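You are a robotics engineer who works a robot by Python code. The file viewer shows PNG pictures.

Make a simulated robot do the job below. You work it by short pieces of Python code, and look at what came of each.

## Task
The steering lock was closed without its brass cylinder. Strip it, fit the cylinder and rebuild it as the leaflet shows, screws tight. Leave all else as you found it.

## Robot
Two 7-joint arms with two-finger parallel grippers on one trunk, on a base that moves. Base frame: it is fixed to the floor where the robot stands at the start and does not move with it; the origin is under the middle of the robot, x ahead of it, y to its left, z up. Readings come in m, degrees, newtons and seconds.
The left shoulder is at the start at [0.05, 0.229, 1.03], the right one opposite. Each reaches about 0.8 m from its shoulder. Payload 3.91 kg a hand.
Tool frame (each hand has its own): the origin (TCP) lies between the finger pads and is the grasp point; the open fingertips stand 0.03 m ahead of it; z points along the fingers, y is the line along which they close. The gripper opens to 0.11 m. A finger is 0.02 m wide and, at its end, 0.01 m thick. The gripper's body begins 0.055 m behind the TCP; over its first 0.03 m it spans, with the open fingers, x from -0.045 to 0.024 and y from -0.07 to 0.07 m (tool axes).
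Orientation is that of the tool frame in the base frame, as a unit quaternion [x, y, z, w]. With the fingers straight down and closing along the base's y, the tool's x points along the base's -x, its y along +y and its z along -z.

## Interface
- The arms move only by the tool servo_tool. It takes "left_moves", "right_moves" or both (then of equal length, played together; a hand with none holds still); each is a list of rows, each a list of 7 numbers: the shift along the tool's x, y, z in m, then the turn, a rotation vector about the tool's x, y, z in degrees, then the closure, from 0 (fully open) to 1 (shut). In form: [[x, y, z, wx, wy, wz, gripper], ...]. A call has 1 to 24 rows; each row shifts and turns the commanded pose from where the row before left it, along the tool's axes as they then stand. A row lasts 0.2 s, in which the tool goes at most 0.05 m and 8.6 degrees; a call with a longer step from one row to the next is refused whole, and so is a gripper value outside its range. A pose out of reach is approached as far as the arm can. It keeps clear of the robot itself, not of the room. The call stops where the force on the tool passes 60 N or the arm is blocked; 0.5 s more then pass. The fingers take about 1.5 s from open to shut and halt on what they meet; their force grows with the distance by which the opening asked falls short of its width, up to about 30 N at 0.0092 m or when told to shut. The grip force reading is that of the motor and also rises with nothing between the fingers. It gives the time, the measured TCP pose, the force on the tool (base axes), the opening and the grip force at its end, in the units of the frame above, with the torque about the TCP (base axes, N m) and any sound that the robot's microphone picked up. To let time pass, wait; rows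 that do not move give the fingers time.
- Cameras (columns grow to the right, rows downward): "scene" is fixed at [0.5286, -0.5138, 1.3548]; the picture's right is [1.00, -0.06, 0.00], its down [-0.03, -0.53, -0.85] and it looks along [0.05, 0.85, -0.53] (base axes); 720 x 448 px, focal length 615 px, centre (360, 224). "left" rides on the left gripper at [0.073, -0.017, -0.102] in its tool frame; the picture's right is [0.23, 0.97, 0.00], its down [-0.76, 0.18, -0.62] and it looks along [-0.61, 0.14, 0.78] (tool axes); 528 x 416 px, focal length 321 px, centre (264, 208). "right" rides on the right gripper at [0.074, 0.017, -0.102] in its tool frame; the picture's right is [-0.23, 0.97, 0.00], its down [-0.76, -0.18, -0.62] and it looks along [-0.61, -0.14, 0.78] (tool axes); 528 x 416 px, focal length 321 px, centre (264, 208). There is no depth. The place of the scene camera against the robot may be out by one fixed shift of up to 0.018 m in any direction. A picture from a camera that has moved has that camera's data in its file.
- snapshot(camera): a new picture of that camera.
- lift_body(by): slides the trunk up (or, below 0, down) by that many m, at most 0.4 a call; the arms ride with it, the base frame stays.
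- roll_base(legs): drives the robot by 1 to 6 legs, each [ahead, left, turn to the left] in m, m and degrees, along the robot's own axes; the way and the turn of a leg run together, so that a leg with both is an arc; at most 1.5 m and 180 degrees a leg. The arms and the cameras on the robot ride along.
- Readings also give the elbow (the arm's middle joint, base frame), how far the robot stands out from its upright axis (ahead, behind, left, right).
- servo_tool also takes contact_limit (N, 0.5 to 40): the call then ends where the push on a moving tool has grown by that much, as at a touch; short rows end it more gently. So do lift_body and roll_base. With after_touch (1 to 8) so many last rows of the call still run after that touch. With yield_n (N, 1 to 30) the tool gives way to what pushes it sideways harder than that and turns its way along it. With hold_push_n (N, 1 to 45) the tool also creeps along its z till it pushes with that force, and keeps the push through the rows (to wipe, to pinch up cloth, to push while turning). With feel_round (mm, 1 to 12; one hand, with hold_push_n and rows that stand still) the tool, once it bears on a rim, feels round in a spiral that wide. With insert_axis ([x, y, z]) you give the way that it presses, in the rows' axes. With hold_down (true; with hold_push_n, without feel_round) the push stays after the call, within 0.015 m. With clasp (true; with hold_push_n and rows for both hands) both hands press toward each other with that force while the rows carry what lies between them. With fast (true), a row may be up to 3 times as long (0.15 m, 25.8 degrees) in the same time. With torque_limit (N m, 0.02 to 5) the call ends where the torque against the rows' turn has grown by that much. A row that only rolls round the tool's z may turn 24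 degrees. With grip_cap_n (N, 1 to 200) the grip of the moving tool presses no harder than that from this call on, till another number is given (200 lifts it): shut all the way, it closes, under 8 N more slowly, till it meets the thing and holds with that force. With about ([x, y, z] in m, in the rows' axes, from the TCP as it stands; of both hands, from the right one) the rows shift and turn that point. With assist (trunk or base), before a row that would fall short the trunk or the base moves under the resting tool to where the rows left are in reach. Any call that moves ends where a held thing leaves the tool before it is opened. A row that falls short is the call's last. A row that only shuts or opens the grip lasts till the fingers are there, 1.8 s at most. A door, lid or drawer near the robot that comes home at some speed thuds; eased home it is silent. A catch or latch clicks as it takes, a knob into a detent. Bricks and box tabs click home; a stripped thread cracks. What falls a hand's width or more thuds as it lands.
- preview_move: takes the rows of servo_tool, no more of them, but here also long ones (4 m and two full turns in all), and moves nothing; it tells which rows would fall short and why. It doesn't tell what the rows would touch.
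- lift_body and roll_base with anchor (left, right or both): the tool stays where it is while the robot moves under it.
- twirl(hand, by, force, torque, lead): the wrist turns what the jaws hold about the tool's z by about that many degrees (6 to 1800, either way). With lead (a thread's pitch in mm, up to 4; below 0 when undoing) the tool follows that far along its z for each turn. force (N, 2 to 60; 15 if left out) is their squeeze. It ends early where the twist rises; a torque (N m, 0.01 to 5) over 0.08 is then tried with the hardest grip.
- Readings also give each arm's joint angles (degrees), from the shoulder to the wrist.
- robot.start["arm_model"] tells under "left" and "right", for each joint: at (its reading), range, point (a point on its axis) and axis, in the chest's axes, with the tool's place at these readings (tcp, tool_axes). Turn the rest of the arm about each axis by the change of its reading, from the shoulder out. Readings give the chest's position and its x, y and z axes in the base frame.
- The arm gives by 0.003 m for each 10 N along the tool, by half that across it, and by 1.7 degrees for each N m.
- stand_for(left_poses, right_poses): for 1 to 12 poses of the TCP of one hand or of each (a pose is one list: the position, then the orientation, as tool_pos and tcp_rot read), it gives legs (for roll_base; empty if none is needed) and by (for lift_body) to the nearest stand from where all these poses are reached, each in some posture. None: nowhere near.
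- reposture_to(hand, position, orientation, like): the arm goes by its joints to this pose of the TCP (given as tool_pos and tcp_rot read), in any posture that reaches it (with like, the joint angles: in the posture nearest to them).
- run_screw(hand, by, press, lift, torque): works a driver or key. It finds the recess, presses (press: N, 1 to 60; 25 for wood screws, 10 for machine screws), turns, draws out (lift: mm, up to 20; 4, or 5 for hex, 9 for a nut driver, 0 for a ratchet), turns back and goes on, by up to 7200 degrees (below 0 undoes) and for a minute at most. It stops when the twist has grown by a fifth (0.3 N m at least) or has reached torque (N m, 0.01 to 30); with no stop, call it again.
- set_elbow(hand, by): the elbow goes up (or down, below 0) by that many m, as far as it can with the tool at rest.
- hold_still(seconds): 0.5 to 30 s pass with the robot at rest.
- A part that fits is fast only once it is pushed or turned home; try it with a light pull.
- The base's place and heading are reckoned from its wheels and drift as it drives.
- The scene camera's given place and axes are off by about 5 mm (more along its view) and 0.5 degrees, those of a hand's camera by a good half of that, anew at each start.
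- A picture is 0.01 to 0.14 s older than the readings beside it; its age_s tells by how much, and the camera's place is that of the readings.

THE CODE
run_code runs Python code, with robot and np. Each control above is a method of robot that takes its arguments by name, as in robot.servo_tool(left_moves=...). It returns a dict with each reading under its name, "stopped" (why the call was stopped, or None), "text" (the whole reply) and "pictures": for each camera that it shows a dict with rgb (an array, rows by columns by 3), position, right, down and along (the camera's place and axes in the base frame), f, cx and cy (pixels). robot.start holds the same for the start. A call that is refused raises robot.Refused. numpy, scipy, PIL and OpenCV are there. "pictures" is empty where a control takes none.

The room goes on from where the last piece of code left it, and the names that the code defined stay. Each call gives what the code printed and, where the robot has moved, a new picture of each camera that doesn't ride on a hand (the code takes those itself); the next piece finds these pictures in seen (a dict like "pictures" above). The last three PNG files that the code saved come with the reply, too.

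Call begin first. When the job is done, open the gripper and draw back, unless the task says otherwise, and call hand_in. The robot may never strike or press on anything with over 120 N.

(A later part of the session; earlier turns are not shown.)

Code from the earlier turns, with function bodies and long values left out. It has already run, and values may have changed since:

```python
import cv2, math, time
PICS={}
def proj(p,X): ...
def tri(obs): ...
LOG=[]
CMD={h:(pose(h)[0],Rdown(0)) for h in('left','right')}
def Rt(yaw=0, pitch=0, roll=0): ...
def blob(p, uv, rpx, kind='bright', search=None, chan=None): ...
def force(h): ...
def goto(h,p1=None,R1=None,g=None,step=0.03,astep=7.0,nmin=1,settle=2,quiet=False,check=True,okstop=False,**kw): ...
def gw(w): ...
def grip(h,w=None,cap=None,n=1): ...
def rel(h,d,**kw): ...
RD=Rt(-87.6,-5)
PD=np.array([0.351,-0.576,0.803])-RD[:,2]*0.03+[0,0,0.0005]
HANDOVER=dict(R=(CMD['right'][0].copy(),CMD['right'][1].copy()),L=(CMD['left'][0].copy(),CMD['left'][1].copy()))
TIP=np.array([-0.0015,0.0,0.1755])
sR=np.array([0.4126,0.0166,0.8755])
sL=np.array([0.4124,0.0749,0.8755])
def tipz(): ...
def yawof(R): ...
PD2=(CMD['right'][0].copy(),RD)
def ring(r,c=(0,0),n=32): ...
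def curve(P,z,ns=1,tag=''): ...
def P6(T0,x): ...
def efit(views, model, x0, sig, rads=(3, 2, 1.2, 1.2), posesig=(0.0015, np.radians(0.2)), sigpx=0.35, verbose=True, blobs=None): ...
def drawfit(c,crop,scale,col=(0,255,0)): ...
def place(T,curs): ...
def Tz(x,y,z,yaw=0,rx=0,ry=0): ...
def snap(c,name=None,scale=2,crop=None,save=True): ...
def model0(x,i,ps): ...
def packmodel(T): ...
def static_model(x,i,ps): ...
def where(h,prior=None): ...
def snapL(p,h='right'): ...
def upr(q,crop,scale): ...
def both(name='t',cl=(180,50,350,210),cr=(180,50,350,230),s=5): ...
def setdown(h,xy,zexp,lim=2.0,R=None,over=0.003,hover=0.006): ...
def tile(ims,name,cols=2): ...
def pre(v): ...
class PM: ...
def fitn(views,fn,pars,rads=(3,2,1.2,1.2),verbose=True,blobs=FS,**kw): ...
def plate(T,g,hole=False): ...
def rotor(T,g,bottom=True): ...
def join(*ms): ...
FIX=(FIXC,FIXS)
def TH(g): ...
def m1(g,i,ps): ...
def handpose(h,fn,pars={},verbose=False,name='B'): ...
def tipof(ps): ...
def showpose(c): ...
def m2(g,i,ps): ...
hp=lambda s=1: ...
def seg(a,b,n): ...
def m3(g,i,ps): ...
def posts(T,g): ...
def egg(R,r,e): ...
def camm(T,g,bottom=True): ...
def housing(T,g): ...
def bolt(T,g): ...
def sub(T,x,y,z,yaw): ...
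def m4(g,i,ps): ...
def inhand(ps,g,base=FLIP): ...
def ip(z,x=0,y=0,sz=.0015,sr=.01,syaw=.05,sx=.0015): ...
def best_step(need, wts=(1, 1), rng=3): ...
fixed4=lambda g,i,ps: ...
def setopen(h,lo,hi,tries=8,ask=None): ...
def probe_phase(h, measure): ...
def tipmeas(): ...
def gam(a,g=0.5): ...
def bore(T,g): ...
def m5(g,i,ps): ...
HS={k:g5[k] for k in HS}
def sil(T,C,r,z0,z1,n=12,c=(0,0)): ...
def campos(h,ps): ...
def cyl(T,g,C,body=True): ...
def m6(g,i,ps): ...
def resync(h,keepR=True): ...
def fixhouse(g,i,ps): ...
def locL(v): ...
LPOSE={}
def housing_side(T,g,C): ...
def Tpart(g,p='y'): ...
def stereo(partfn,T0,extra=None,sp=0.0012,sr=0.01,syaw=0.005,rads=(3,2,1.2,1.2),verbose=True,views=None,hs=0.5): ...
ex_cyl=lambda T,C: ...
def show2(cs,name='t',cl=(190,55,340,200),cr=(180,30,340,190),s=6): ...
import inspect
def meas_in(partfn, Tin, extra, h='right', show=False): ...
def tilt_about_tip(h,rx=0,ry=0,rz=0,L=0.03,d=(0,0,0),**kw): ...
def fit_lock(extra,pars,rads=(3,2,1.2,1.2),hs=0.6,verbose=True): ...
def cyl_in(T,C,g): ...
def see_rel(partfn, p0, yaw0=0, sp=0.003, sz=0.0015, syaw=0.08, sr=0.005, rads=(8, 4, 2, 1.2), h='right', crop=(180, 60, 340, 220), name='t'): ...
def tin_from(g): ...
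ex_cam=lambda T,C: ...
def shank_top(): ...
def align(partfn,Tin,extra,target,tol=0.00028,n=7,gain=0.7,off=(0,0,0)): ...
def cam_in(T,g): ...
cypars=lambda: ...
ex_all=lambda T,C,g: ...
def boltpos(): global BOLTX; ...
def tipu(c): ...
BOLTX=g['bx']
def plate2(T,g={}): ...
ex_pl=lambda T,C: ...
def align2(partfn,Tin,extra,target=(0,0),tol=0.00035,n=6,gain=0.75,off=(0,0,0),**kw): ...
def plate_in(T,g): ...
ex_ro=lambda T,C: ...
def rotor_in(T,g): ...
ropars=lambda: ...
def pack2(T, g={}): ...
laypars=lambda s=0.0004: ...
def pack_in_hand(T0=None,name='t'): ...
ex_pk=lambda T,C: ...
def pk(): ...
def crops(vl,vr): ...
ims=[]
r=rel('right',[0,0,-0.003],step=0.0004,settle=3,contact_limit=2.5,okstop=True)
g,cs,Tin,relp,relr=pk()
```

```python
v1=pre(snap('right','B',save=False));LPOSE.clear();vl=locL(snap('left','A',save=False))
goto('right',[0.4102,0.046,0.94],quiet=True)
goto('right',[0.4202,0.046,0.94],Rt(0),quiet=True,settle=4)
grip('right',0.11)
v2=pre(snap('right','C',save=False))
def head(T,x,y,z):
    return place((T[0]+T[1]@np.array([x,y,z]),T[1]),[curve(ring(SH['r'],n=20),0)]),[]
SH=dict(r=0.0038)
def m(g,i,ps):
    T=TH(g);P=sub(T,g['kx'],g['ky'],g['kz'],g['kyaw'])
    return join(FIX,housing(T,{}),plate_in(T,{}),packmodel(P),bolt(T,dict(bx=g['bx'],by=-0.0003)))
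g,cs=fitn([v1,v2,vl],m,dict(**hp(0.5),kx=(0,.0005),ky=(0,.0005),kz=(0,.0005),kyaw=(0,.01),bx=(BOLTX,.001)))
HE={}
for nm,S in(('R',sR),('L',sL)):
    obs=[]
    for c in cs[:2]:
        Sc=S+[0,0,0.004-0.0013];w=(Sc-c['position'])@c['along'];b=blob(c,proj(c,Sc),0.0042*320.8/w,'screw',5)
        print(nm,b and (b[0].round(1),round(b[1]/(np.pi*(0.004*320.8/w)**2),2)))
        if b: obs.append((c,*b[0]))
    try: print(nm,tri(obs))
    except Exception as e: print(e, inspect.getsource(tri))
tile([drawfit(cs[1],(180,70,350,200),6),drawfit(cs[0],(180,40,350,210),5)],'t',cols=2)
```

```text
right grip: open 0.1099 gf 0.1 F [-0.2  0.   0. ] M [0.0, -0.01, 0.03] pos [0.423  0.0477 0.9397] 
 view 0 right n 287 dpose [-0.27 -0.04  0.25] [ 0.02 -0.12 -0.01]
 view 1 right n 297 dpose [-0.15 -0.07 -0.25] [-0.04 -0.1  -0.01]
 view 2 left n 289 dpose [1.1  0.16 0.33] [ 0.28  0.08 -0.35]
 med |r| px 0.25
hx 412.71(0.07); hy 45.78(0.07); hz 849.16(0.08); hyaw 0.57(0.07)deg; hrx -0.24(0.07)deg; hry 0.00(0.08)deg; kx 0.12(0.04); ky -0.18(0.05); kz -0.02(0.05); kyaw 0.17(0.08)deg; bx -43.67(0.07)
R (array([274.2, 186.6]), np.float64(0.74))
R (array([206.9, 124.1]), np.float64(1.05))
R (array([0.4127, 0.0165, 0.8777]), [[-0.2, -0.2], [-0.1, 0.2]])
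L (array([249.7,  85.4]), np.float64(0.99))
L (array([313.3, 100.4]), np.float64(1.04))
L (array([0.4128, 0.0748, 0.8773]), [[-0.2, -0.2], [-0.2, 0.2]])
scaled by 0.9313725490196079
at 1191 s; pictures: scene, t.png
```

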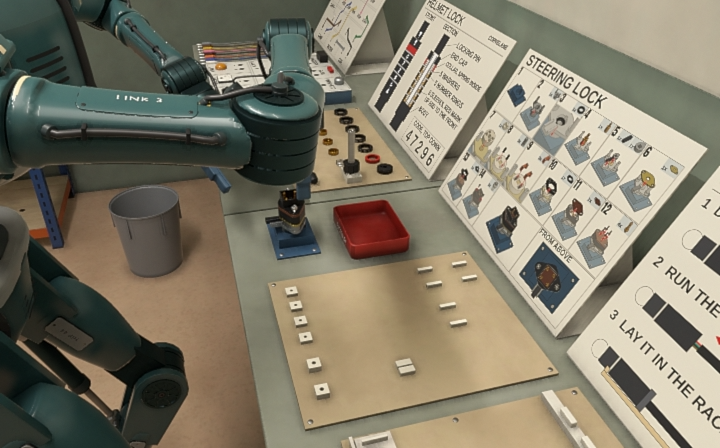

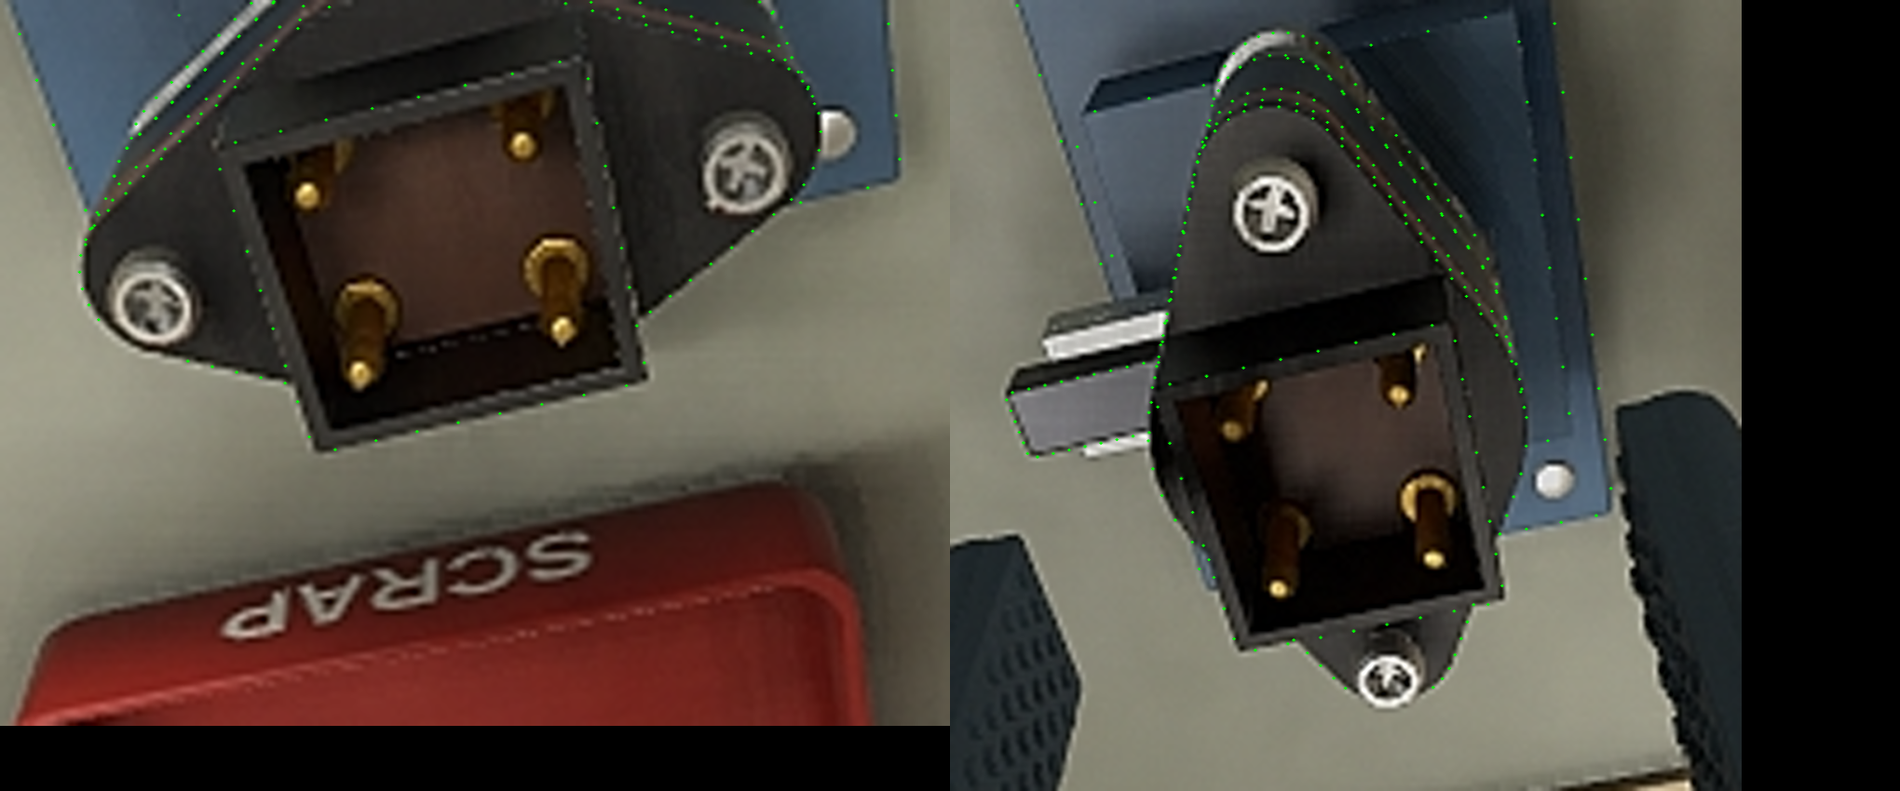

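```python
for k in HS: HS[k]=g[k]
SR0=np.array([0.4127,0.0165,0.8790]);SL0=np.array([0.4128,0.0748,0.8786])
def eul(R):
    z=R[:,2];return 'yaw %.1f z(%.2f %.2f %.2f)'%(yawof(R),*z)
idx=[i for i,l in enumerate(LOG) if l[0]=='right' and l[1][1]<-0.5]
print(idx)
def pl(a,b):
    for i in range(a,b):
        l=LOG[i];print(i,l[0],l[1].round(4),eul(l[2]),'err',((l[3]-l[1])*1e3).round(1),np.round(l[5]).astype(int).tolist(),'STOP' if l[6] else '')
pl(idx[0]-2,idx[0]+42)
```

```text
[34, 35, 36, 37, 67, 68, 69, 70, 71, 137, 138, 139, 140]
32 right [0.416 0.044 0.96 ] yaw -0.0 z(0.00 0.00 -1.00) err [-2.5  1.4  1.5] [87, 8, -90, 91, -93, 89, -97] 
33 right [ 0.4  -0.3   0.98] yaw -45.0 z(0.00 0.00 -1.00) err [-1.2  0.7 -0.2] [90, 68, -89, 116, -90, 90, -87] 
34 right [ 0.36 -0.56  0.95] yaw -90.0 z(0.00 0.00 -1.00) err [-3.7  1.7 -0.7] [82, 92, -87, 92, -90, 84, -90] 
35 right [ 0.36 -0.64  0.93] yaw -90.0 z(0.00 0.00 -1.00) err [-1.6  1.1 -1.8] [78, 88, -87, 72, -87, 81, -106] 
36 right [ 0.385 -0.6    0.93 ] yaw -45.0 z(0.00 0.00 -1.00) err [-1.4  1.9 -1.8] [77, 86, -85, 77, -89, 82, -143] 
37 right [ 0.36 -0.51  0.95] yaw -90.0 z(0.00 0.00 -1.00) err [-0.7  1.8  0.9] [76, 92, -82, 101, -91, 84, -80] 
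38 left [0.45 0.15 1.02] yaw -0.0 z(0.00 0.00 -1.00) err [-0.7 -0.5  2. ] [88, 39, -80, 103, 90, -99, 64] 
39 left [0.416 0.05  0.96 ] yaw -0.0 z(0.00 0.00 -1.00) err [ 0.1 -0.1  1.5] [82, 24, -85, 104, 84, -94, 79] 
40 left [0.43 0.02 0.96] yaw -0.0 z(0.00 0.00 -1.00) err [-1.2 -1.2  2. ] [83, 18, -85, 97, 84, -94, 78] 
41 left [0.416 0.05  0.935] yaw -0.0 z(0.00 0.00 -1.00) err [-1.2 -0.5  1.3] [80, 24, -86, 103, 81, -92, 78] 
42 left [0.416 0.05  1.   ] yaw -0.0 z(0.00 0.00 -1.00) err [-0.6 -0.2  2.2] [86, 24, -82, 104, 88, -97, 79] 
43 left [0.416 0.06  0.95 ] yaw -45.0 z(0.00 0.00 -1.00) err [ 0.2 -0.1  1. ] [82, 26, -85, 104, 83, -93, 33] 
44 left [0.416 0.06  0.95 ] yaw 45.0 z(0.00 0.00 -1.00) err [0.4 0.6 1.8] [79, 26, -82, 105, 81, -95, 122] 
45 left [0.416 0.06  0.95 ] yaw 90.0 z(0.00 0.00 -1.00) err [0.6 0.6 1.8] [78, 26, -80, 105, 80, -97, 167] 
46 left [0.416 0.06  0.95 ] yaw 135.0 z(0.00 0.00 -1.00) err [ 1.  -0.1  2. ] [131, 1, -146, 104, 139, -41, 173] 
47 left [0.416 0.06  0.95 ] yaw 180.0 z(0.00 0.00 -1.00) err [ 1.  -1.1  3.9] [132, 1, -147, 104, 141, -41, 172] 
48 left [0.416 0.06  0.96 ] yaw 90.0 z(-0.00 -0.26 -0.97) err [ 2.4 -0.7  3.4] [109, 22, -119, 96, 124, -68, 87] 
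49 left [0.416 0.07  0.96 ] yaw -0.0 z(0.00 -0.34 -0.94) err [10.6 -6.5  4.2] [97, 26, -104, 90, 117, -79, -3] 
50 left [0.39 0.05 0.96] yaw -0.0 z(0.34 0.00 -0.94) err [ 7.5 28.5  4.4] [103, 40, -110, 121, 87, -56, 19] 
51 left [0.416 0.05  0.96 ] yaw -0.0 z(0.00 0.00 -1.00) err [-6.3  3.2  3.6] [105, 23, -109, 105, 100, -74, 16] 
52 left [0.42 0.25 1.02] yaw -0.0 z(0.00 0.00 -1.00) err [-0.6  0.4  0.4] [118, 56, -117, 113, 103, -81, 53] 
53 right [ 0.45 -0.3   0.95] yaw -0.0 z(0.00 0.00 -1.00) err [-0.9  0.8  1.5] [88, 61, -92, 104, -92, 86, -137] 
54 left [0.42 0.25 1.02] yaw -0.0 z(0.00 0.00 -1.00) err [-0.8  0.4  0.2] [118, 56, -116, 113, 103, -81, 53] 
55 left [0.42 0.25 1.02] yaw -0.0 z(0.00 0.00 -1.00) err [-0.8  0.4  0.2] [118, 56, -116, 113, 103, -81, 53] 
56 left [0.42 0.25 1.02] yaw -0.0 z(0.00 0.00 -1.00) err [-0.8  0.4  0.2] [118, 56, -116, 113, 103, -81, 53] 
57 right [ 0.45 -0.3   0.95] yaw -0.0 z(0.00 0.00 -1.00) err [-0.9  0.9  1.4] [88, 61, -92, 104, -92, 86, -137] 
58 right [ 0.45 -0.3   0.95] yaw -0.0 z(0.00 0.00 -1.00) err [-0.9  0.9  1.4] [88, 61, -92, 104, -92, 86, -137] 
59 right [ 0.45 -0.3   0.95] yaw -0.0 z(0.00 0.00 -1.00) err [-0.9  0.9  1.4] [88, 61, -92, 104, -92, 86, -137] 
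60 right [ 0.44 -0.16  0.9 ] yaw -0.0 z(0.00 0.00 -1.00) err [-1.2  2.7  1. ] [83, 41, -95, 105, -98, 82, -115] 
61 right [ 0.44  -0.16   0.845] yaw -0.0 z(0.00 0.00 -1.00) err [-1.   1.8 -0.9] [77, 40, -98, 101, -103, 77, -116] 
62 right [ 0.44  -0.16   0.826] yaw -0.0 z(0.00 0.00 -1.00) err [-0.4  1.4  8. ] [76, 39, -98, 100, -104, 76, -116] STOP
63 right [ 0.4396 -0.1586  0.864 ] yaw -0.0 z(0.00 0.00 -1.00) err [-0.8 -1.   2. ] [79, 41, -96, 103, -101, 79, -116] 
64 right [ 0.4396 -0.1586  0.924 ] yaw -0.0 z(0.00 0.00 -1.00) err [-1.1 -1.6  0. ] [84, 42, -93, 106, -96, 85, -115] 
65 left [0.42 0.25 1.02] yaw -0.0 z(0.00 0.00 -1.00) err [-0.8  0.4  0.2] [118, 56, -116, 112, 104, -82, 53] 
66 right [ 0.38 -0.45  0.93] yaw -60.0 z(0.00 0.00 -1.00) err [-2.2  1.4  1.2] [80, 86, -88, 106, -93, 83, -100] 
67 right [ 0.351 -0.577  0.89 ] yaw -87.6 z(0.00 0.00 -1.00) err [-2.1  0.1  0.8] [74, 91, -89, 88, -89, 74, -96] 
68 right [ 0.3511 -0.5786  0.8634] yaw -87.6 z(-0.00 0.09 -1.00) err [-0.5  2.6  2.5] [71, 89, -91, 82, -82, 70, -102] 
69 right [ 0.3511 -0.5786  0.8334] yaw -87.6 z(-0.00 0.09 -1.00) err [-2.6  1.6  0.7] [68, 87, -93, 80, -81, 65, -102] 
70 right [ 0.3511 -0.5786  0.8634] yaw -87.6 z(-0.00 0.09 -1.00) err [-1.4  1.4  0.8] [70, 89, -90, 82, -82, 71, -102] 
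71 right [ 0.3511 -0.5786  0.9934] yaw -87.6 z(-0.00 0.09 -1.00) err [-1.5  0.3  0.5] [78, 92, -76, 86, -85, 94, -99] 
72 right [ 0.4  -0.36  1.  ] yaw -90.0 z(-0.00 0.09 -1.00) err [-1.4  0.5  2.6] [77, 76, -71, 110, -86, 94, -56] 
73 right [ 0.42 -0.14  1.  ] yaw -90.0 z(-0.00 1.00 -0.00) err [-0.5 -0.1  1.7] [44, 61, -62, 101, -16, 54, -101] 
74 left [0.4104 0.0484 1.04  ] yaw -90.0 z(0.00 -0.82 -0.57) err [0.  0.6 0.3] [88, 52, -92, 115, 122, -40, -44] 
75 left [0.3372 0.0081 1.0513] yaw -60.0 z(0.38 -0.66 -0.64) err [-1.6  0.4  0.2] [101, 44, -101, 142, 52, -46, 57]
at 1191 s; pictures: none, as the robot has not moved
```

```python
pl(75,96);print('...');pl(122,143)
print(LOG[-1][0],LOG[-1][5],[l[5] for l in LOG if l[0]=='left'][-1])
```

```text
75 left [0.3372 0.0081 1.0513] yaw -60.0 z(0.38 -0.66 -0.64) err [-1.6  0.4  0.2] [101, 44, -101, 142, 52, -46, 57] 
76 left [0.4878 0.0168 1.0513] yaw -120.0 z(-0.38 -0.66 -0.64) err [-0.6  2.6  1.7] [88, 26, -87, 72, 137, -78, -79] 
77 left [0.43  0.02  1.125] yaw -90.0 z(0.00 -0.17 -0.98) err [-0.3  3.3  0.1] [119, 22, -101, 95, 121, -79, -21] 
78 left [ 0.4209 -0.1143  1.1261] yaw -90.0 z(-0.02 -0.03 -1.00) err [-1.3  1.4  0.2] [119, -7, -101, 69, 124, -87, -17] 
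79 left [ 0.4214 -0.116   1.1012] yaw -90.0 z(-0.02 -0.03 -1.00) err [-0.8  1.2  0.2] [117, -7, -103, 71, 122, -84, -17] 
80 left [ 0.4205 -0.1174  1.0512] yaw -90.0 z(-0.02 -0.03 -1.00) err [-0.2  2.4  1.3] [114, -7, -106, 74, 120, -78, -15] 
81 right [ 0.42 -0.21  1.  ] yaw -90.0 z(-0.00 1.00 -0.00) err [ 0.1 -1.4  2.2] [41, 67, -59, 96, -13, 65, -104] 
82 left [ 0.42  -0.085  1.052] yaw -90.0 z(0.00 0.00 -1.00) err [0.8 1.9 1.2] [115, -2, -107, 80, 118, -78, -14] 
83 right [ 0.4271 -0.1278  0.9238] yaw -90.0 z(-0.00 0.91 -0.42) err [-2.   0.6  2.4] [55, 59, -74, 102, -44, 47, -82] 
84 left [ 0.42  -0.085  1.052] yaw -180.0 z(0.00 0.00 -1.00) err [0.7 1.8 0.9] [108, 0, -98, 81, 109, -85, -101] 
85 left [ 0.42  -0.085  1.052] yaw -135.0 z(0.00 0.00 -1.00) err [1.1 1.5 0.9] [111, -1, -102, 81, 113, -82, -57] 
86 left [ 0.42  -0.085  1.052] yaw -90.0 z(0.00 0.00 -1.00) err [0.5 2.  1. ] [115, -2, -107, 81, 118, -78, -14] 
87 left [ 0.42  -0.085  1.052] yaw -45.0 z(0.00 0.00 -1.00) err [0.4 1.6 1.2] [120, -4, -113, 81, 125, -74, 28] 
88 left [ 0.42  -0.085  1.052] yaw -0.0 z(0.00 0.00 -1.00) err [0.  2.4 0.4] [125, -6, -119, 81, 133, -69, 70] 
89 left [ 0.42  -0.085  1.085] yaw -90.0 z(0.00 0.00 -1.00) err [-0.1  2.1  0.8] [117, -2, -104, 79, 120, -82, -15] 
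90 left [0.4126 0.0181 1.081 ] yaw -90.0 z(0.00 0.00 -1.00) err [-0.4  0.5  1.7] [120, 17, -106, 98, 117, -80, -16] 
91 right [ 0.4124 -0.0507  0.8926] yaw -90.0 z(-0.00 0.94 -0.34) err [0.5 1.9 2.2] [49, 48, -76, 101, -47, 37, -83] 
92 left [0.4126 0.0181 1.059 ] yaw -90.0 z(0.00 0.00 -1.00) err [-0.7  0.6  1.3] [118, 16, -108, 99, 116, -77, -15] 
93 left [0.4122 0.0185 1.056 ] yaw -90.0 z(0.00 0.00 -1.00) err [-0.9  1.8  1.4] [118, 17, -108, 100, 115, -77, -15] 
94 left [0.4109 0.0043 0.9828] yaw -108.1 z(-0.00 0.00 -1.00) err [ 0.6 -0.6  0.1] [82, 16, -80, 99, 84, -100, -26] 
95 left [0.4109 0.0043 1.0778] yaw -108.1 z(-0.00 0.00 -1.00) err [ 0.3  0.6 -0.4] [97, 15, -80, 95, 98, -102, -26] 
...
122 left [0.4138 0.0755 1.0488] yaw 145.0 z(0.00 0.00 -1.00) err [-0.6 -1.7  3.9] [89, 28, -78, 106, 92, -101, -137] STOP
123 left [0.4138 0.0755 1.0493] yaw 145.0 z(0.00 0.00 -1.00) err [0.8 0.5 3.1] [91, 28, -80, 106, 94, -100, -137] STOP
124 left [0.4138 0.0755 1.0497] yaw 145.0 z(0.00 0.00 -1.00) err [-2.2 -1.6  3.5] [86, 28, -76, 106, 90, -103, -137] STOP
125 left [0.4138 0.0755 1.0497] yaw 145.0 z(0.00 0.00 -1.00) err [-1.1 -0.9  3.3] [84, 27, -74, 106, 88, -105, -137] STOP
126 left [0.4117 0.0752 1.0572] yaw 55.0 z(0.00 0.00 -1.00) err [-0.5 -2.1  0.5] [82, 26, -71, 106, 88, -107, 133] 
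127 left [0.4117 0.0752 1.0872] yaw 55.0 z(0.00 0.00 -1.00) err [-0.3 -2.   0.8] [88, 26, -72, 105, 93, -107, 133] 
128 right [ 0.42 -0.22  1.  ] yaw -90.0 z(-0.00 1.00 -0.00) err [-1.2  1.5  1.9] [39, 67, -57, 93, -13, 67, -106] 
129 left [ 0.42  -0.116  1.09 ] yaw -90.0 z(0.00 0.00 -1.00) err [-1.5  0.4 -0.9] [101, -7, -84, 72, 99, -98, -10] 
130 left [ 0.4205 -0.1174  1.0512] yaw -90.0 z(-0.02 -0.03 -1.00) err [-2.  -1.7 -1.4] [96, -6, -86, 74, 96, -94, -10] 
131 right [ 0.42 -0.18  1.  ] yaw -90.0 z(-0.00 1.00 -0.00) err [-2.1  1.7  2.2] [40, 64, -57, 98, -16, 60, -103] 
132 right [ 0.42 -0.14  1.  ] yaw -90.0 z(-0.00 1.00 -0.00) err [-0.8  1.4  1.4] [40, 60, -58, 101, -19, 54, -101] 
133 left [ 0.4218 -0.1134  1.0534] yaw -90.0 z(-0.02 -0.03 -1.00) err [-2.  -0.8  0.2] [96, -5, -85, 75, 97, -94, -10] 
134 left [ 0.4232 -0.1113  1.1283] yaw -90.0 z(-0.02 -0.03 -1.00) err [-2.8 -1.2  0.6] [104, -6, -81, 70, 102, -101, -12] 
135 left [0.44 0.22 1.08] yaw -90.0 z(0.00 0.00 -1.00) err [-0.7 -1.4  0.1] [96, 49, -79, 105, 98, -104, -33] 
136 right [ 0.4  -0.36  1.  ] yaw -90.0 z(-0.00 0.09 -1.00) err [-2.3  1.4  2.9] [73, 76, -67, 111, -87, 95, -55] 
137 right [ 0.3511 -0.5786  0.9734] yaw -87.6 z(-0.00 0.09 -1.00) err [-3.8  2.1  1.6] [65, 94, -67, 87, -84, 88, -99] 
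138 right [ 0.3511 -0.5786  0.8454] yaw -87.6 z(-0.00 0.09 -1.00) err [-4.2  0.4  2.4] [53, 88, -77, 81, -82, 68, -102] 
139 right [ 0.3511 -0.5786  0.8314] yaw -87.6 z(-0.00 0.09 -1.00) err [-4.1  1.7  3.4] [52, 87, -77, 80, -82, 66, -102] STOP
140 right [ 0.3511 -0.5786  0.9548] yaw -87.6 z(-0.00 0.09 -1.00) err [-3.2  0.1 -0.1] [60, 93, -66, 86, -83, 85, -100] 
141 right [ 0.42 -0.25  0.98] yaw -90.0 z(0.00 0.00 -1.00) err [-2.2  2.6  0.5] [71, 56, -66, 113, -96, 101, -36] 
142 right [0.415 0.    0.96 ] yaw -90.0 z(0.00 0.00 -1.00) err [-0.8 -0.   1.4] [93, 15, -97, 98, -88, 83, -8] 
right [81.0, 7.0, -86.3, 88.5, -99.0, 92.4, -99.2] [46.8, 72.4, -80.4, 134.7, 43.6, -23.3, 17.1]
at 1191 s; pictures: none, as the robot has not moved
```

```python
for k in ['D0','D1','D2','D3','D4','D5','D6','D7','HR','HR2','HR3','HR4','HR5','HR6','HF','HE']:
    q=PICS[k];print(k,q['cam'],q['cmd'][0].round(4),eul(q['cmd'][1]),q.get('w'))
goto('right',[0.4202,0.02,0.98],Rt(-30),quiet=True)
goto('right',[0.42,-0.25,0.98],Rt(-90),g=gw(0.05),quiet=True)
pl_,Rl=CMD['left']
goto('left',pl_-0.05*Rl[:,2],Rl,step=0.02,quiet=True)
goto('left',[0.42,0.20,1.06],Rt(-90),astep=5)
OFFR=np.array([-0.0045,0.0005,0.001])
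goto('right',PD+OFFR+[0,0,0.12],RD)
goto('right',PD+OFFR+[0,0,0.03],RD,step=0.015,settle=3)
p=snap('right','B',scale=2)
```

```text
D0 right [ 0.36 -0.56  0.95] yaw -90.0 z(0.00 0.00 -1.00) None
D1 right [ 0.36 -0.64  0.93] yaw -90.0 z(0.00 0.00 -1.00) None
D2 right [ 0.385 -0.6    0.93 ] yaw -45.0 z(0.00 0.00 -1.00) None
D3 right [ 0.36 -0.51  0.95] yaw -90.0 z(0.00 0.00 -1.00) None
D4 right [ 0.351 -0.577  0.89 ] yaw -87.6 z(0.00 0.00 -1.00) None
D5 right [ 0.3511 -0.5786  0.8334] yaw -87.6 z(-0.00 0.09 -1.00) None
D6 right [ 0.3511 -0.5786  0.8334] yaw -87.6 z(-0.00 0.09 -1.00) None
D7 right [ 0.3511 -0.5786  0.8634] yaw -87.6 z(-0.00 0.09 -1.00) None
HR right [ 0.42 -0.14  1.  ] yaw -90.0 z(-0.00 1.00 -0.00) None
HR2 right [ 0.42 -0.14  1.  ] yaw -90.0 z(-0.00 1.00 -0.00) None
HR3 right [ 0.42 -0.14  1.  ] yaw -90.0 z(-0.00 1.00 -0.00) None
HR4 right [ 0.42 -0.14  1.  ] yaw -90.0 z(-0.00 1.00 -0.00) None
HR5 right [ 0.42 -0.14  1.  ] yaw -90.0 z(-0.00 1.00 -0.00) None
HR6 right [ 0.42 -0.14  1.  ] yaw -90.0 z(-0.00 1.00 -0.00) None
HF left [ 0.4205 -0.1174  1.0512] yaw -90.0 z(-0.02 -0.03 -1.00) None
HE left [ 0.4205 -0.1174  1.0512] yaw -90.0 z(-0.02 -0.03 -1.00) None
left at [0.4196 0.201  1.0605] err [-0.4  1.   0.5] deg [-0.25 -0.05  0.3 ] F [ 0.2 -0.1 -0.2] open 0.1104 gf 0.1 J [91.0, 49.0, -75.5, 110.6, 96.2, -103.8, -27.3] 
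right at [ 0.3492 -0.5778  0.9548] err [2.6 0.3 0.4] deg [ 0.07 -0.    0.28] F [ 0.1 -1.1 -0.2] open 0.0504 gf 0.1 J [66.1, 92.6, -71.6, 85.7, -83.5, 85.6, -100.0] 
right at [ 0.3492 -0.5787  0.8661] err [ 2.6 -0.6  1.7] deg [-0.02 -0.08  0.28] F [ 0.4  0.1 -0.2] open 0.0504 gf 0.0 J [57.8, 88.8, -77.9, 81.9, -82.5, 71.0, -101.8]
at 1205 s; pictures: scene, B.png
```

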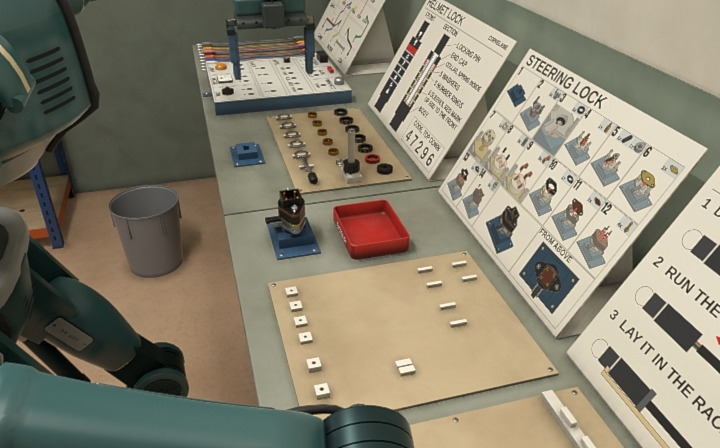

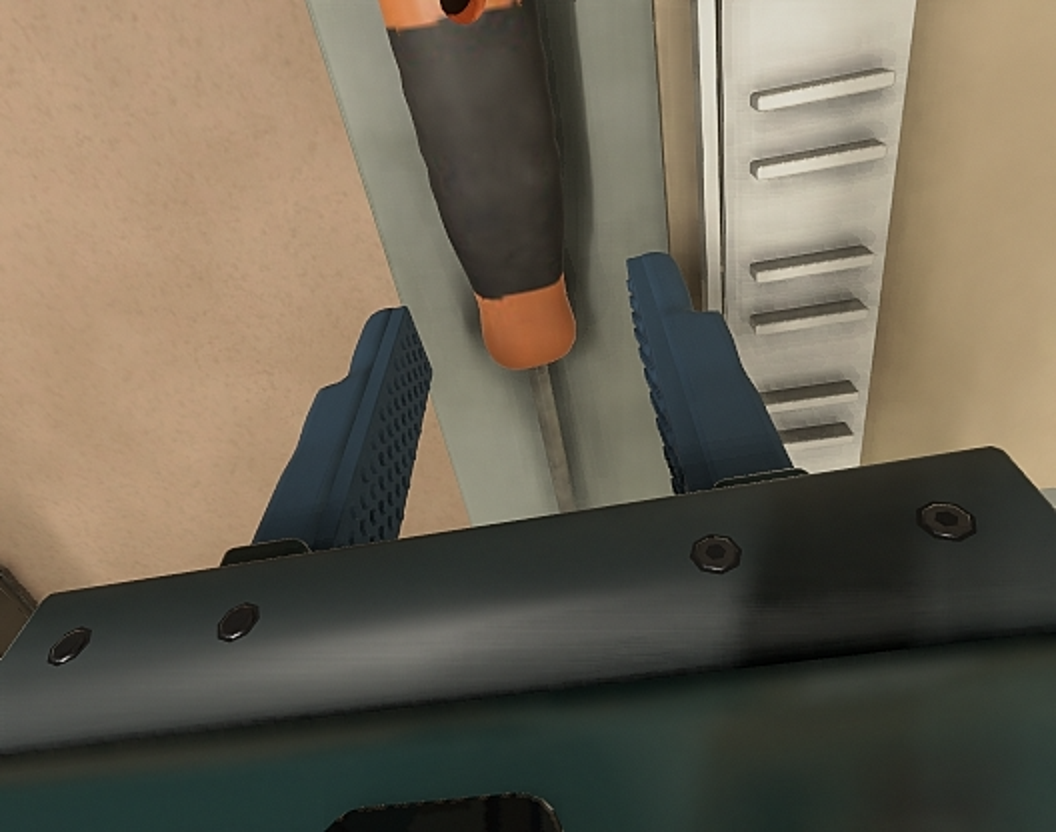

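```python
goto('right',PD+OFFR+[0,0,0.0],RD,step=0.003,settle=3,contact_limit=2)
p=snap('right','B',save=False)
def cmp2(a,b,crop=None,s=2,name='t'):
    f=lambda q:cv2.resize(np.ascontiguousarray(q['rgb'] if crop is None else q['rgb'][crop[1]:crop[3],crop[0]:crop[2]]),None,fx=s,fy=s,interpolation=cv2.INTER_CUBIC)
    A,B=f(a),f(b);tile([A,B,(A//2+B//2)],name,cols=3)
cmp2(PICS['D5'],p,crop=(130,0,400,300),s=2.3)
```

```text
right at [ 0.3486 -0.5774  0.8369] err [1.9 0.7 2.5] deg [-0.09  0.01  0.28] F [-0.  -0.2  0.2] open 0.0504 gf 0.0 J [55.0, 86.6, -79.5, 79.5, -82.0, 66.6, -102.7]
at 1208 s; pictures: scene, t.png
```

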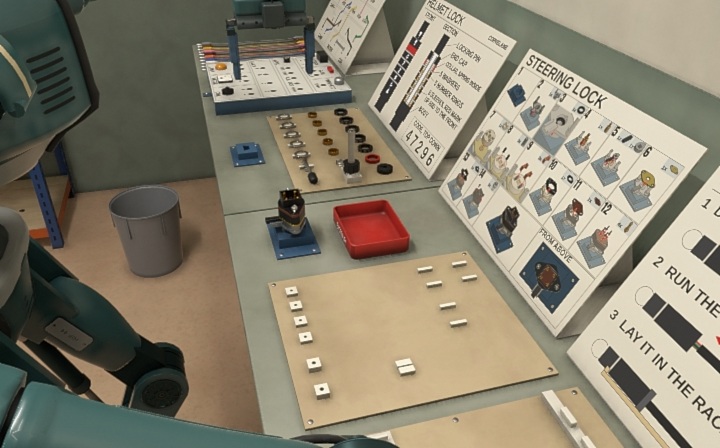

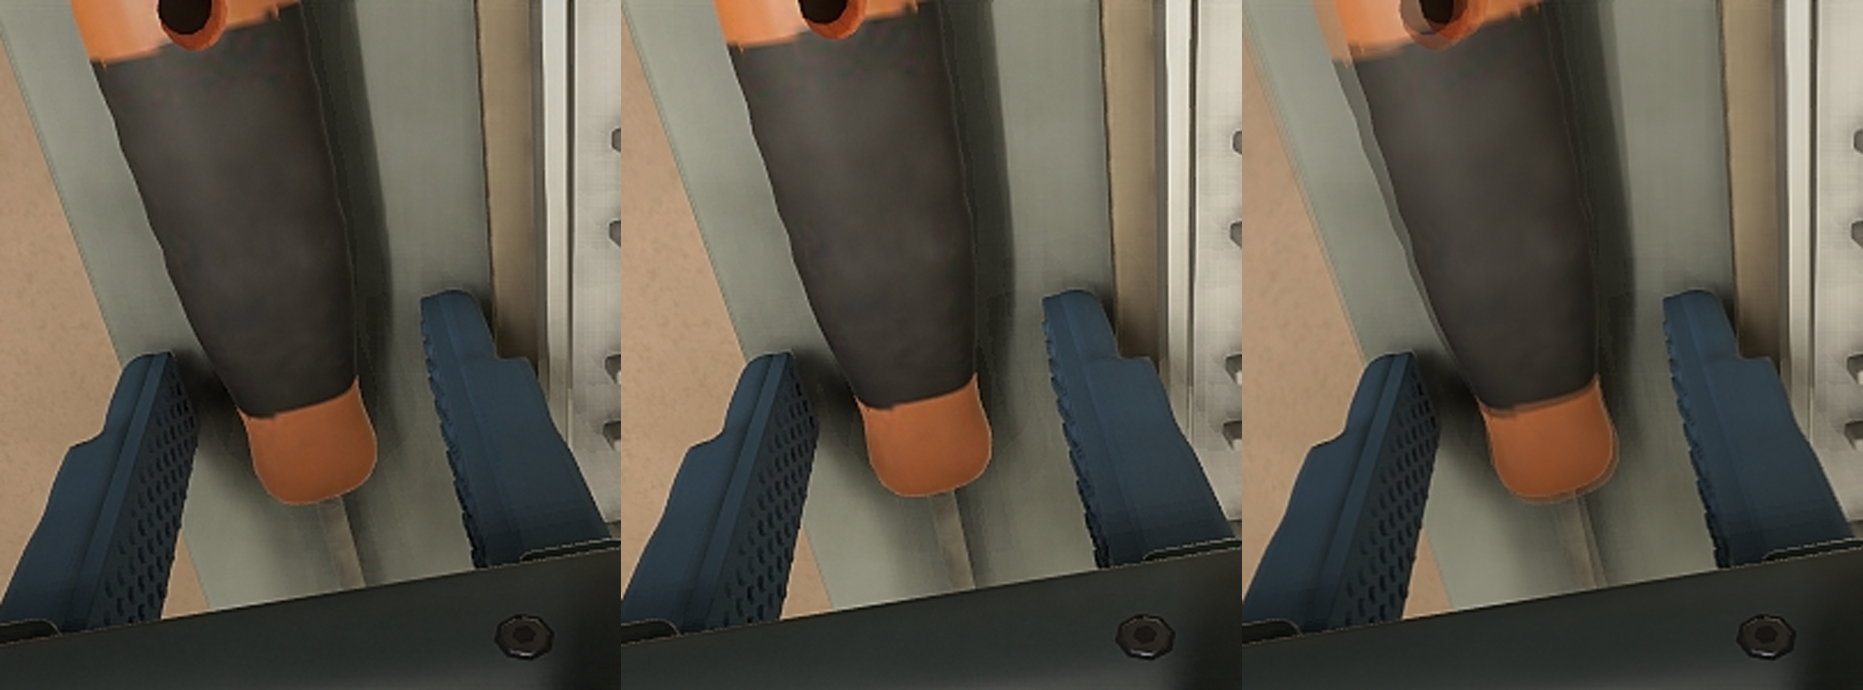

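```python
rel('right',[0,0,-0.0012],step=0.001,contact_limit=2,quiet=True)
grip('right',None,cap=10,n=3)
grip('right',None,cap=200,n=2)
rel('right',[0,0,0.03],step=0.005,settle=3)
p=snap('right','B',save=False)
cmp2(PICS['D7'],p,crop=(130,0,400,300),s=2.3)
```

```text
right grip: open 0.0283 gf 8.7 F [-0.1  0.1  0.1] M [-0.01, 0.01, 0.01] pos [ 0.3497 -0.5771  0.835 ] 
right grip: open 0.0278 gf 28.2 F [0.  0.2 0.1] M [0.01, 0.04, 0.01] pos [ 0.3497 -0.5771  0.8351] 
right at [ 0.3502 -0.5771  0.8655] err [3.6 1.  2.3] deg [ 0.07 -0.    0.28] F [-0.  -0.  -0.5] open 0.0278 gf 28.7 J [56.9, 88.7, -77.1, 81.9, -82.5, 70.9, -101.7]
at 1215 s; pictures: scene, t.png
```

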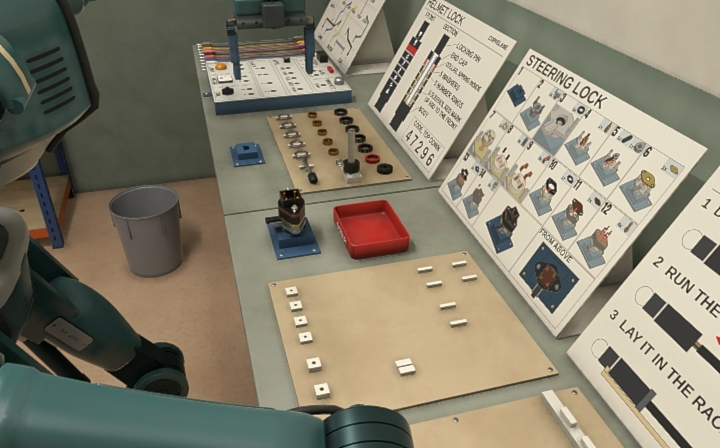

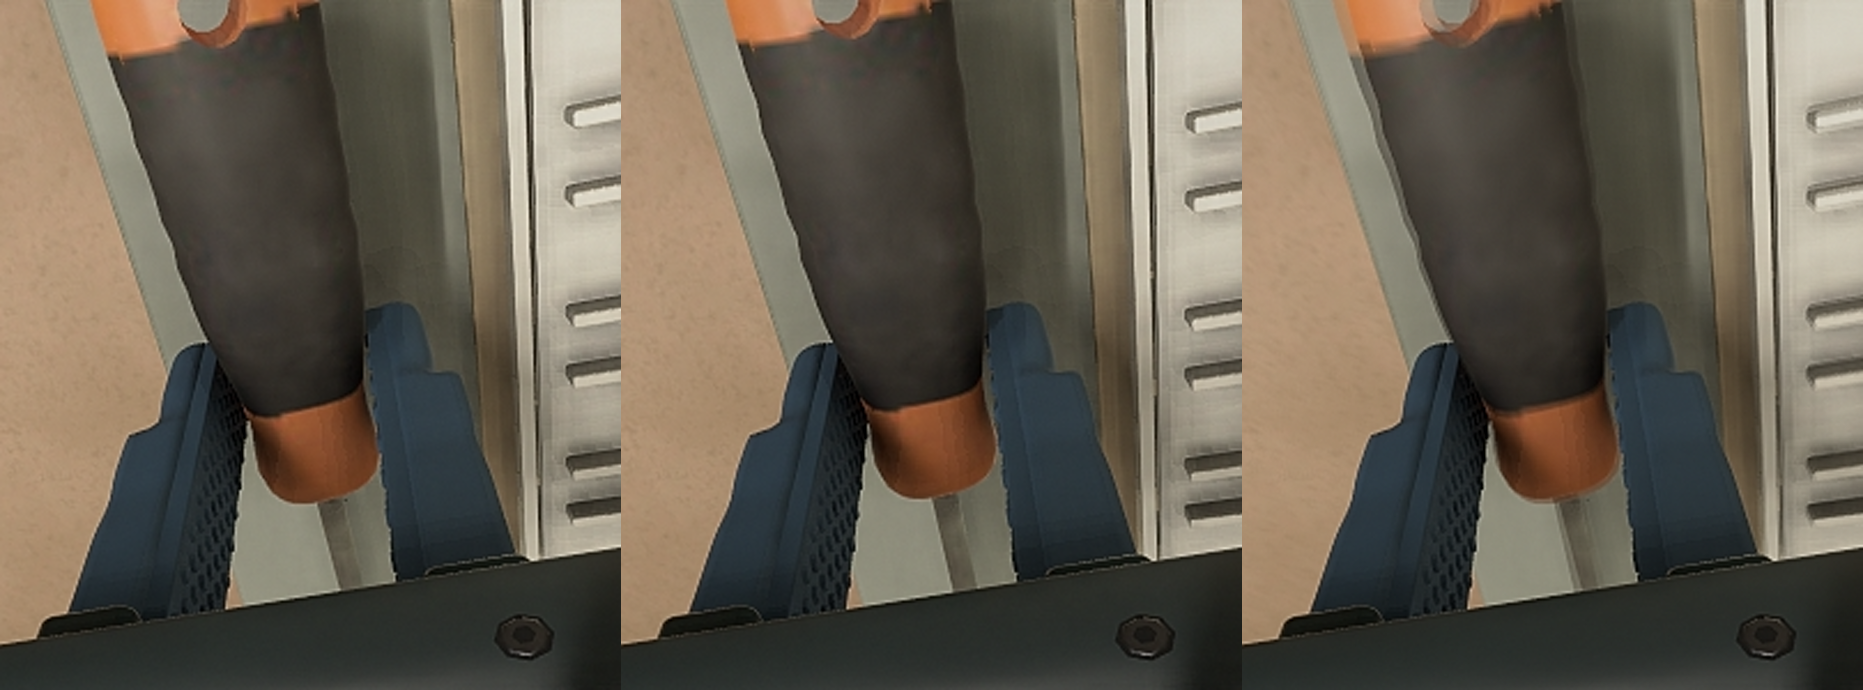

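```python
goto('right',PD+OFFR+[0,0,0.16],RD,step=0.02,quiet=True)
goto('right',np.array([0.40,-0.36,1.0])+OFFR,Rt(-90,-5),astep=5,quiet=True)
OFFH=np.array([-0.003,0.0,0.001])
goto('right',HANDOVER['R'][0]+OFFH,HANDOVER['R'][1],astep=5,settle=4)
import types
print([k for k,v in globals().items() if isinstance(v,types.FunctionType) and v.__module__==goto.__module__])
p=snap('right','B',save=False)
cmp2(PICS['HR'],p,crop=(130,0,400,300),s=2.3)
```

```text
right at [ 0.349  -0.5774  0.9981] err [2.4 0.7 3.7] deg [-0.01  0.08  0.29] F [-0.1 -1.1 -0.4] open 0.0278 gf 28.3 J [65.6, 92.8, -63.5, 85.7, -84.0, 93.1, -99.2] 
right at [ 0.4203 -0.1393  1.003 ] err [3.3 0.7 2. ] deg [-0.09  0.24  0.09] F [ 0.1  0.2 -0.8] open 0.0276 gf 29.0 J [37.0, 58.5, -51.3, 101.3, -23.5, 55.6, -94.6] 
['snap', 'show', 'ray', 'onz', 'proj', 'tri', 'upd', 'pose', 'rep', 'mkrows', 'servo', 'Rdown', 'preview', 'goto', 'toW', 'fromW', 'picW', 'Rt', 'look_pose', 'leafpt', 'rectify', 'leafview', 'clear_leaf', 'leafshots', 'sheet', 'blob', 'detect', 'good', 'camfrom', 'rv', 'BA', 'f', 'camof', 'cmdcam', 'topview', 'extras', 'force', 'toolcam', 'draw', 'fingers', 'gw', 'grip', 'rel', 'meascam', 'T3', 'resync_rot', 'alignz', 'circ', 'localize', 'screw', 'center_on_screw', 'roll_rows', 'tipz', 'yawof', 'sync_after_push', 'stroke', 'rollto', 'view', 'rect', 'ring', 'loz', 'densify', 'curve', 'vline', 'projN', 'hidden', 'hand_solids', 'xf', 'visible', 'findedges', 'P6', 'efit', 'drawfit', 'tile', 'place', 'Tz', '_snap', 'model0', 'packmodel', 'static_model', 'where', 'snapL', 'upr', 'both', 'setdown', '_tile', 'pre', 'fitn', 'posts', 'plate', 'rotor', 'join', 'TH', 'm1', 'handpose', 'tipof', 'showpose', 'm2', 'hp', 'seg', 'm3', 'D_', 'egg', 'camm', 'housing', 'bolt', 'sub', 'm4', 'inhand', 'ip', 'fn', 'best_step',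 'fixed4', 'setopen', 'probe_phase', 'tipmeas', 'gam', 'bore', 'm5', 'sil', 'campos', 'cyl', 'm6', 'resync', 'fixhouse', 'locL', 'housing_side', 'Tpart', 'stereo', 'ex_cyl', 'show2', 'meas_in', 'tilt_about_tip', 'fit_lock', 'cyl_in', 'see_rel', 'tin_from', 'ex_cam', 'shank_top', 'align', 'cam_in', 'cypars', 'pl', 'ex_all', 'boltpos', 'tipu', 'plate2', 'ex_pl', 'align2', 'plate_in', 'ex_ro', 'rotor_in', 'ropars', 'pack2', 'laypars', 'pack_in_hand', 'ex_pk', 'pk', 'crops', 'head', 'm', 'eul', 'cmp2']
at 1223 s; pictures: scene, t.png
```

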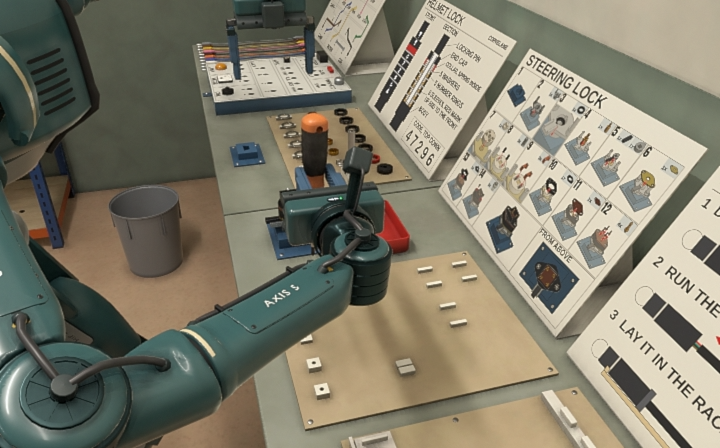

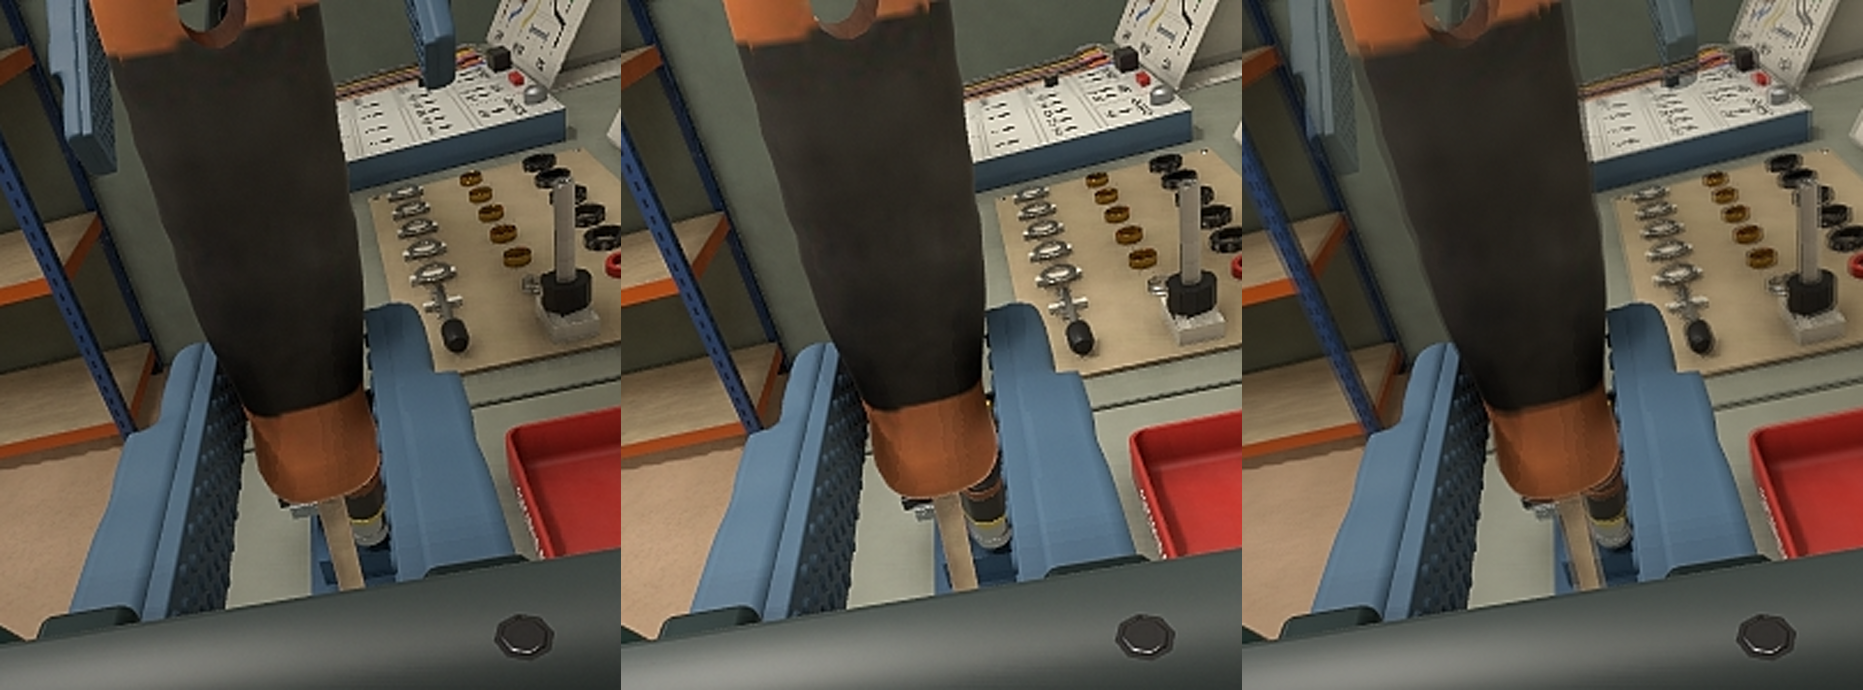

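```python
for k in['HA','HS','HB','HC','HD']: q=PICS[k];print(k,q['cam'],q['cmd'][0].round(4) if 'cmd' in q and q['cmd'] is not None else None)
goto('left',LOG[74][1]+[0,0.03,0.02],LOG[74][2],astep=5,quiet=True)
goto('left',LOG[75][1],LOG[75][2],astep=5,settle=4);hb=snap('left','HB2',save=False)
goto('left',LOG[74][1],LOG[74][2],astep=5,settle=4);ha=snap('left','HA2',save=False)
goto('left',LOG[76][1],LOG[76][2],astep=5,settle=4);hc=snap('left','HC2',save=False)
f=lambda q:cv2.resize(np.ascontiguousarray(q['rgb'][:,150:380]),None,fx=2.7,fy=2.7,interpolation=cv2.INTER_CUBIC)
tile([f(hb),f(ha),f(hc)],'t',cols=3)
```

```text
HA left [0.4104 0.0484 1.04  ]
HS scene None
HB left [0.3372 0.0081 1.0513]
HC left [0.4878 0.0168 1.0513]
HD left [ 0.4209 -0.1143  1.1261]
left at [0.3358 0.0112 1.0515] err [-1.3  3.   0.2] deg [-0.04 -0.08  0.01] F [ 0.2 -0.1 -0.3] open 0.1104 gf 0.1 J [73.7, 43.3, -71.6, 142.7, 57.0, -63.7, 41.1] 
left at [0.4103 0.0501 1.0418] err [-0.2  1.7  1.8] deg [-0.42  0.06  0.14] F [ 0.6  0.1 -0.2] open 0.1104 gf 0.1 J [68.0, 50.1, -66.4, 115.2, 109.2, -53.4, -35.6] 
left at [0.4861 0.0177 1.0518] err [-1.7  0.9  0.5] deg [-0.27 -0.27  0.09] F [ 0.1 -0.1  0. ] open 0.1104 gf 0.0 J [76.8, 23.4, -66.3, 72.3, 120.5, -87.6, -70.9]
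at 1233 s; pictures: scene, t.png
```

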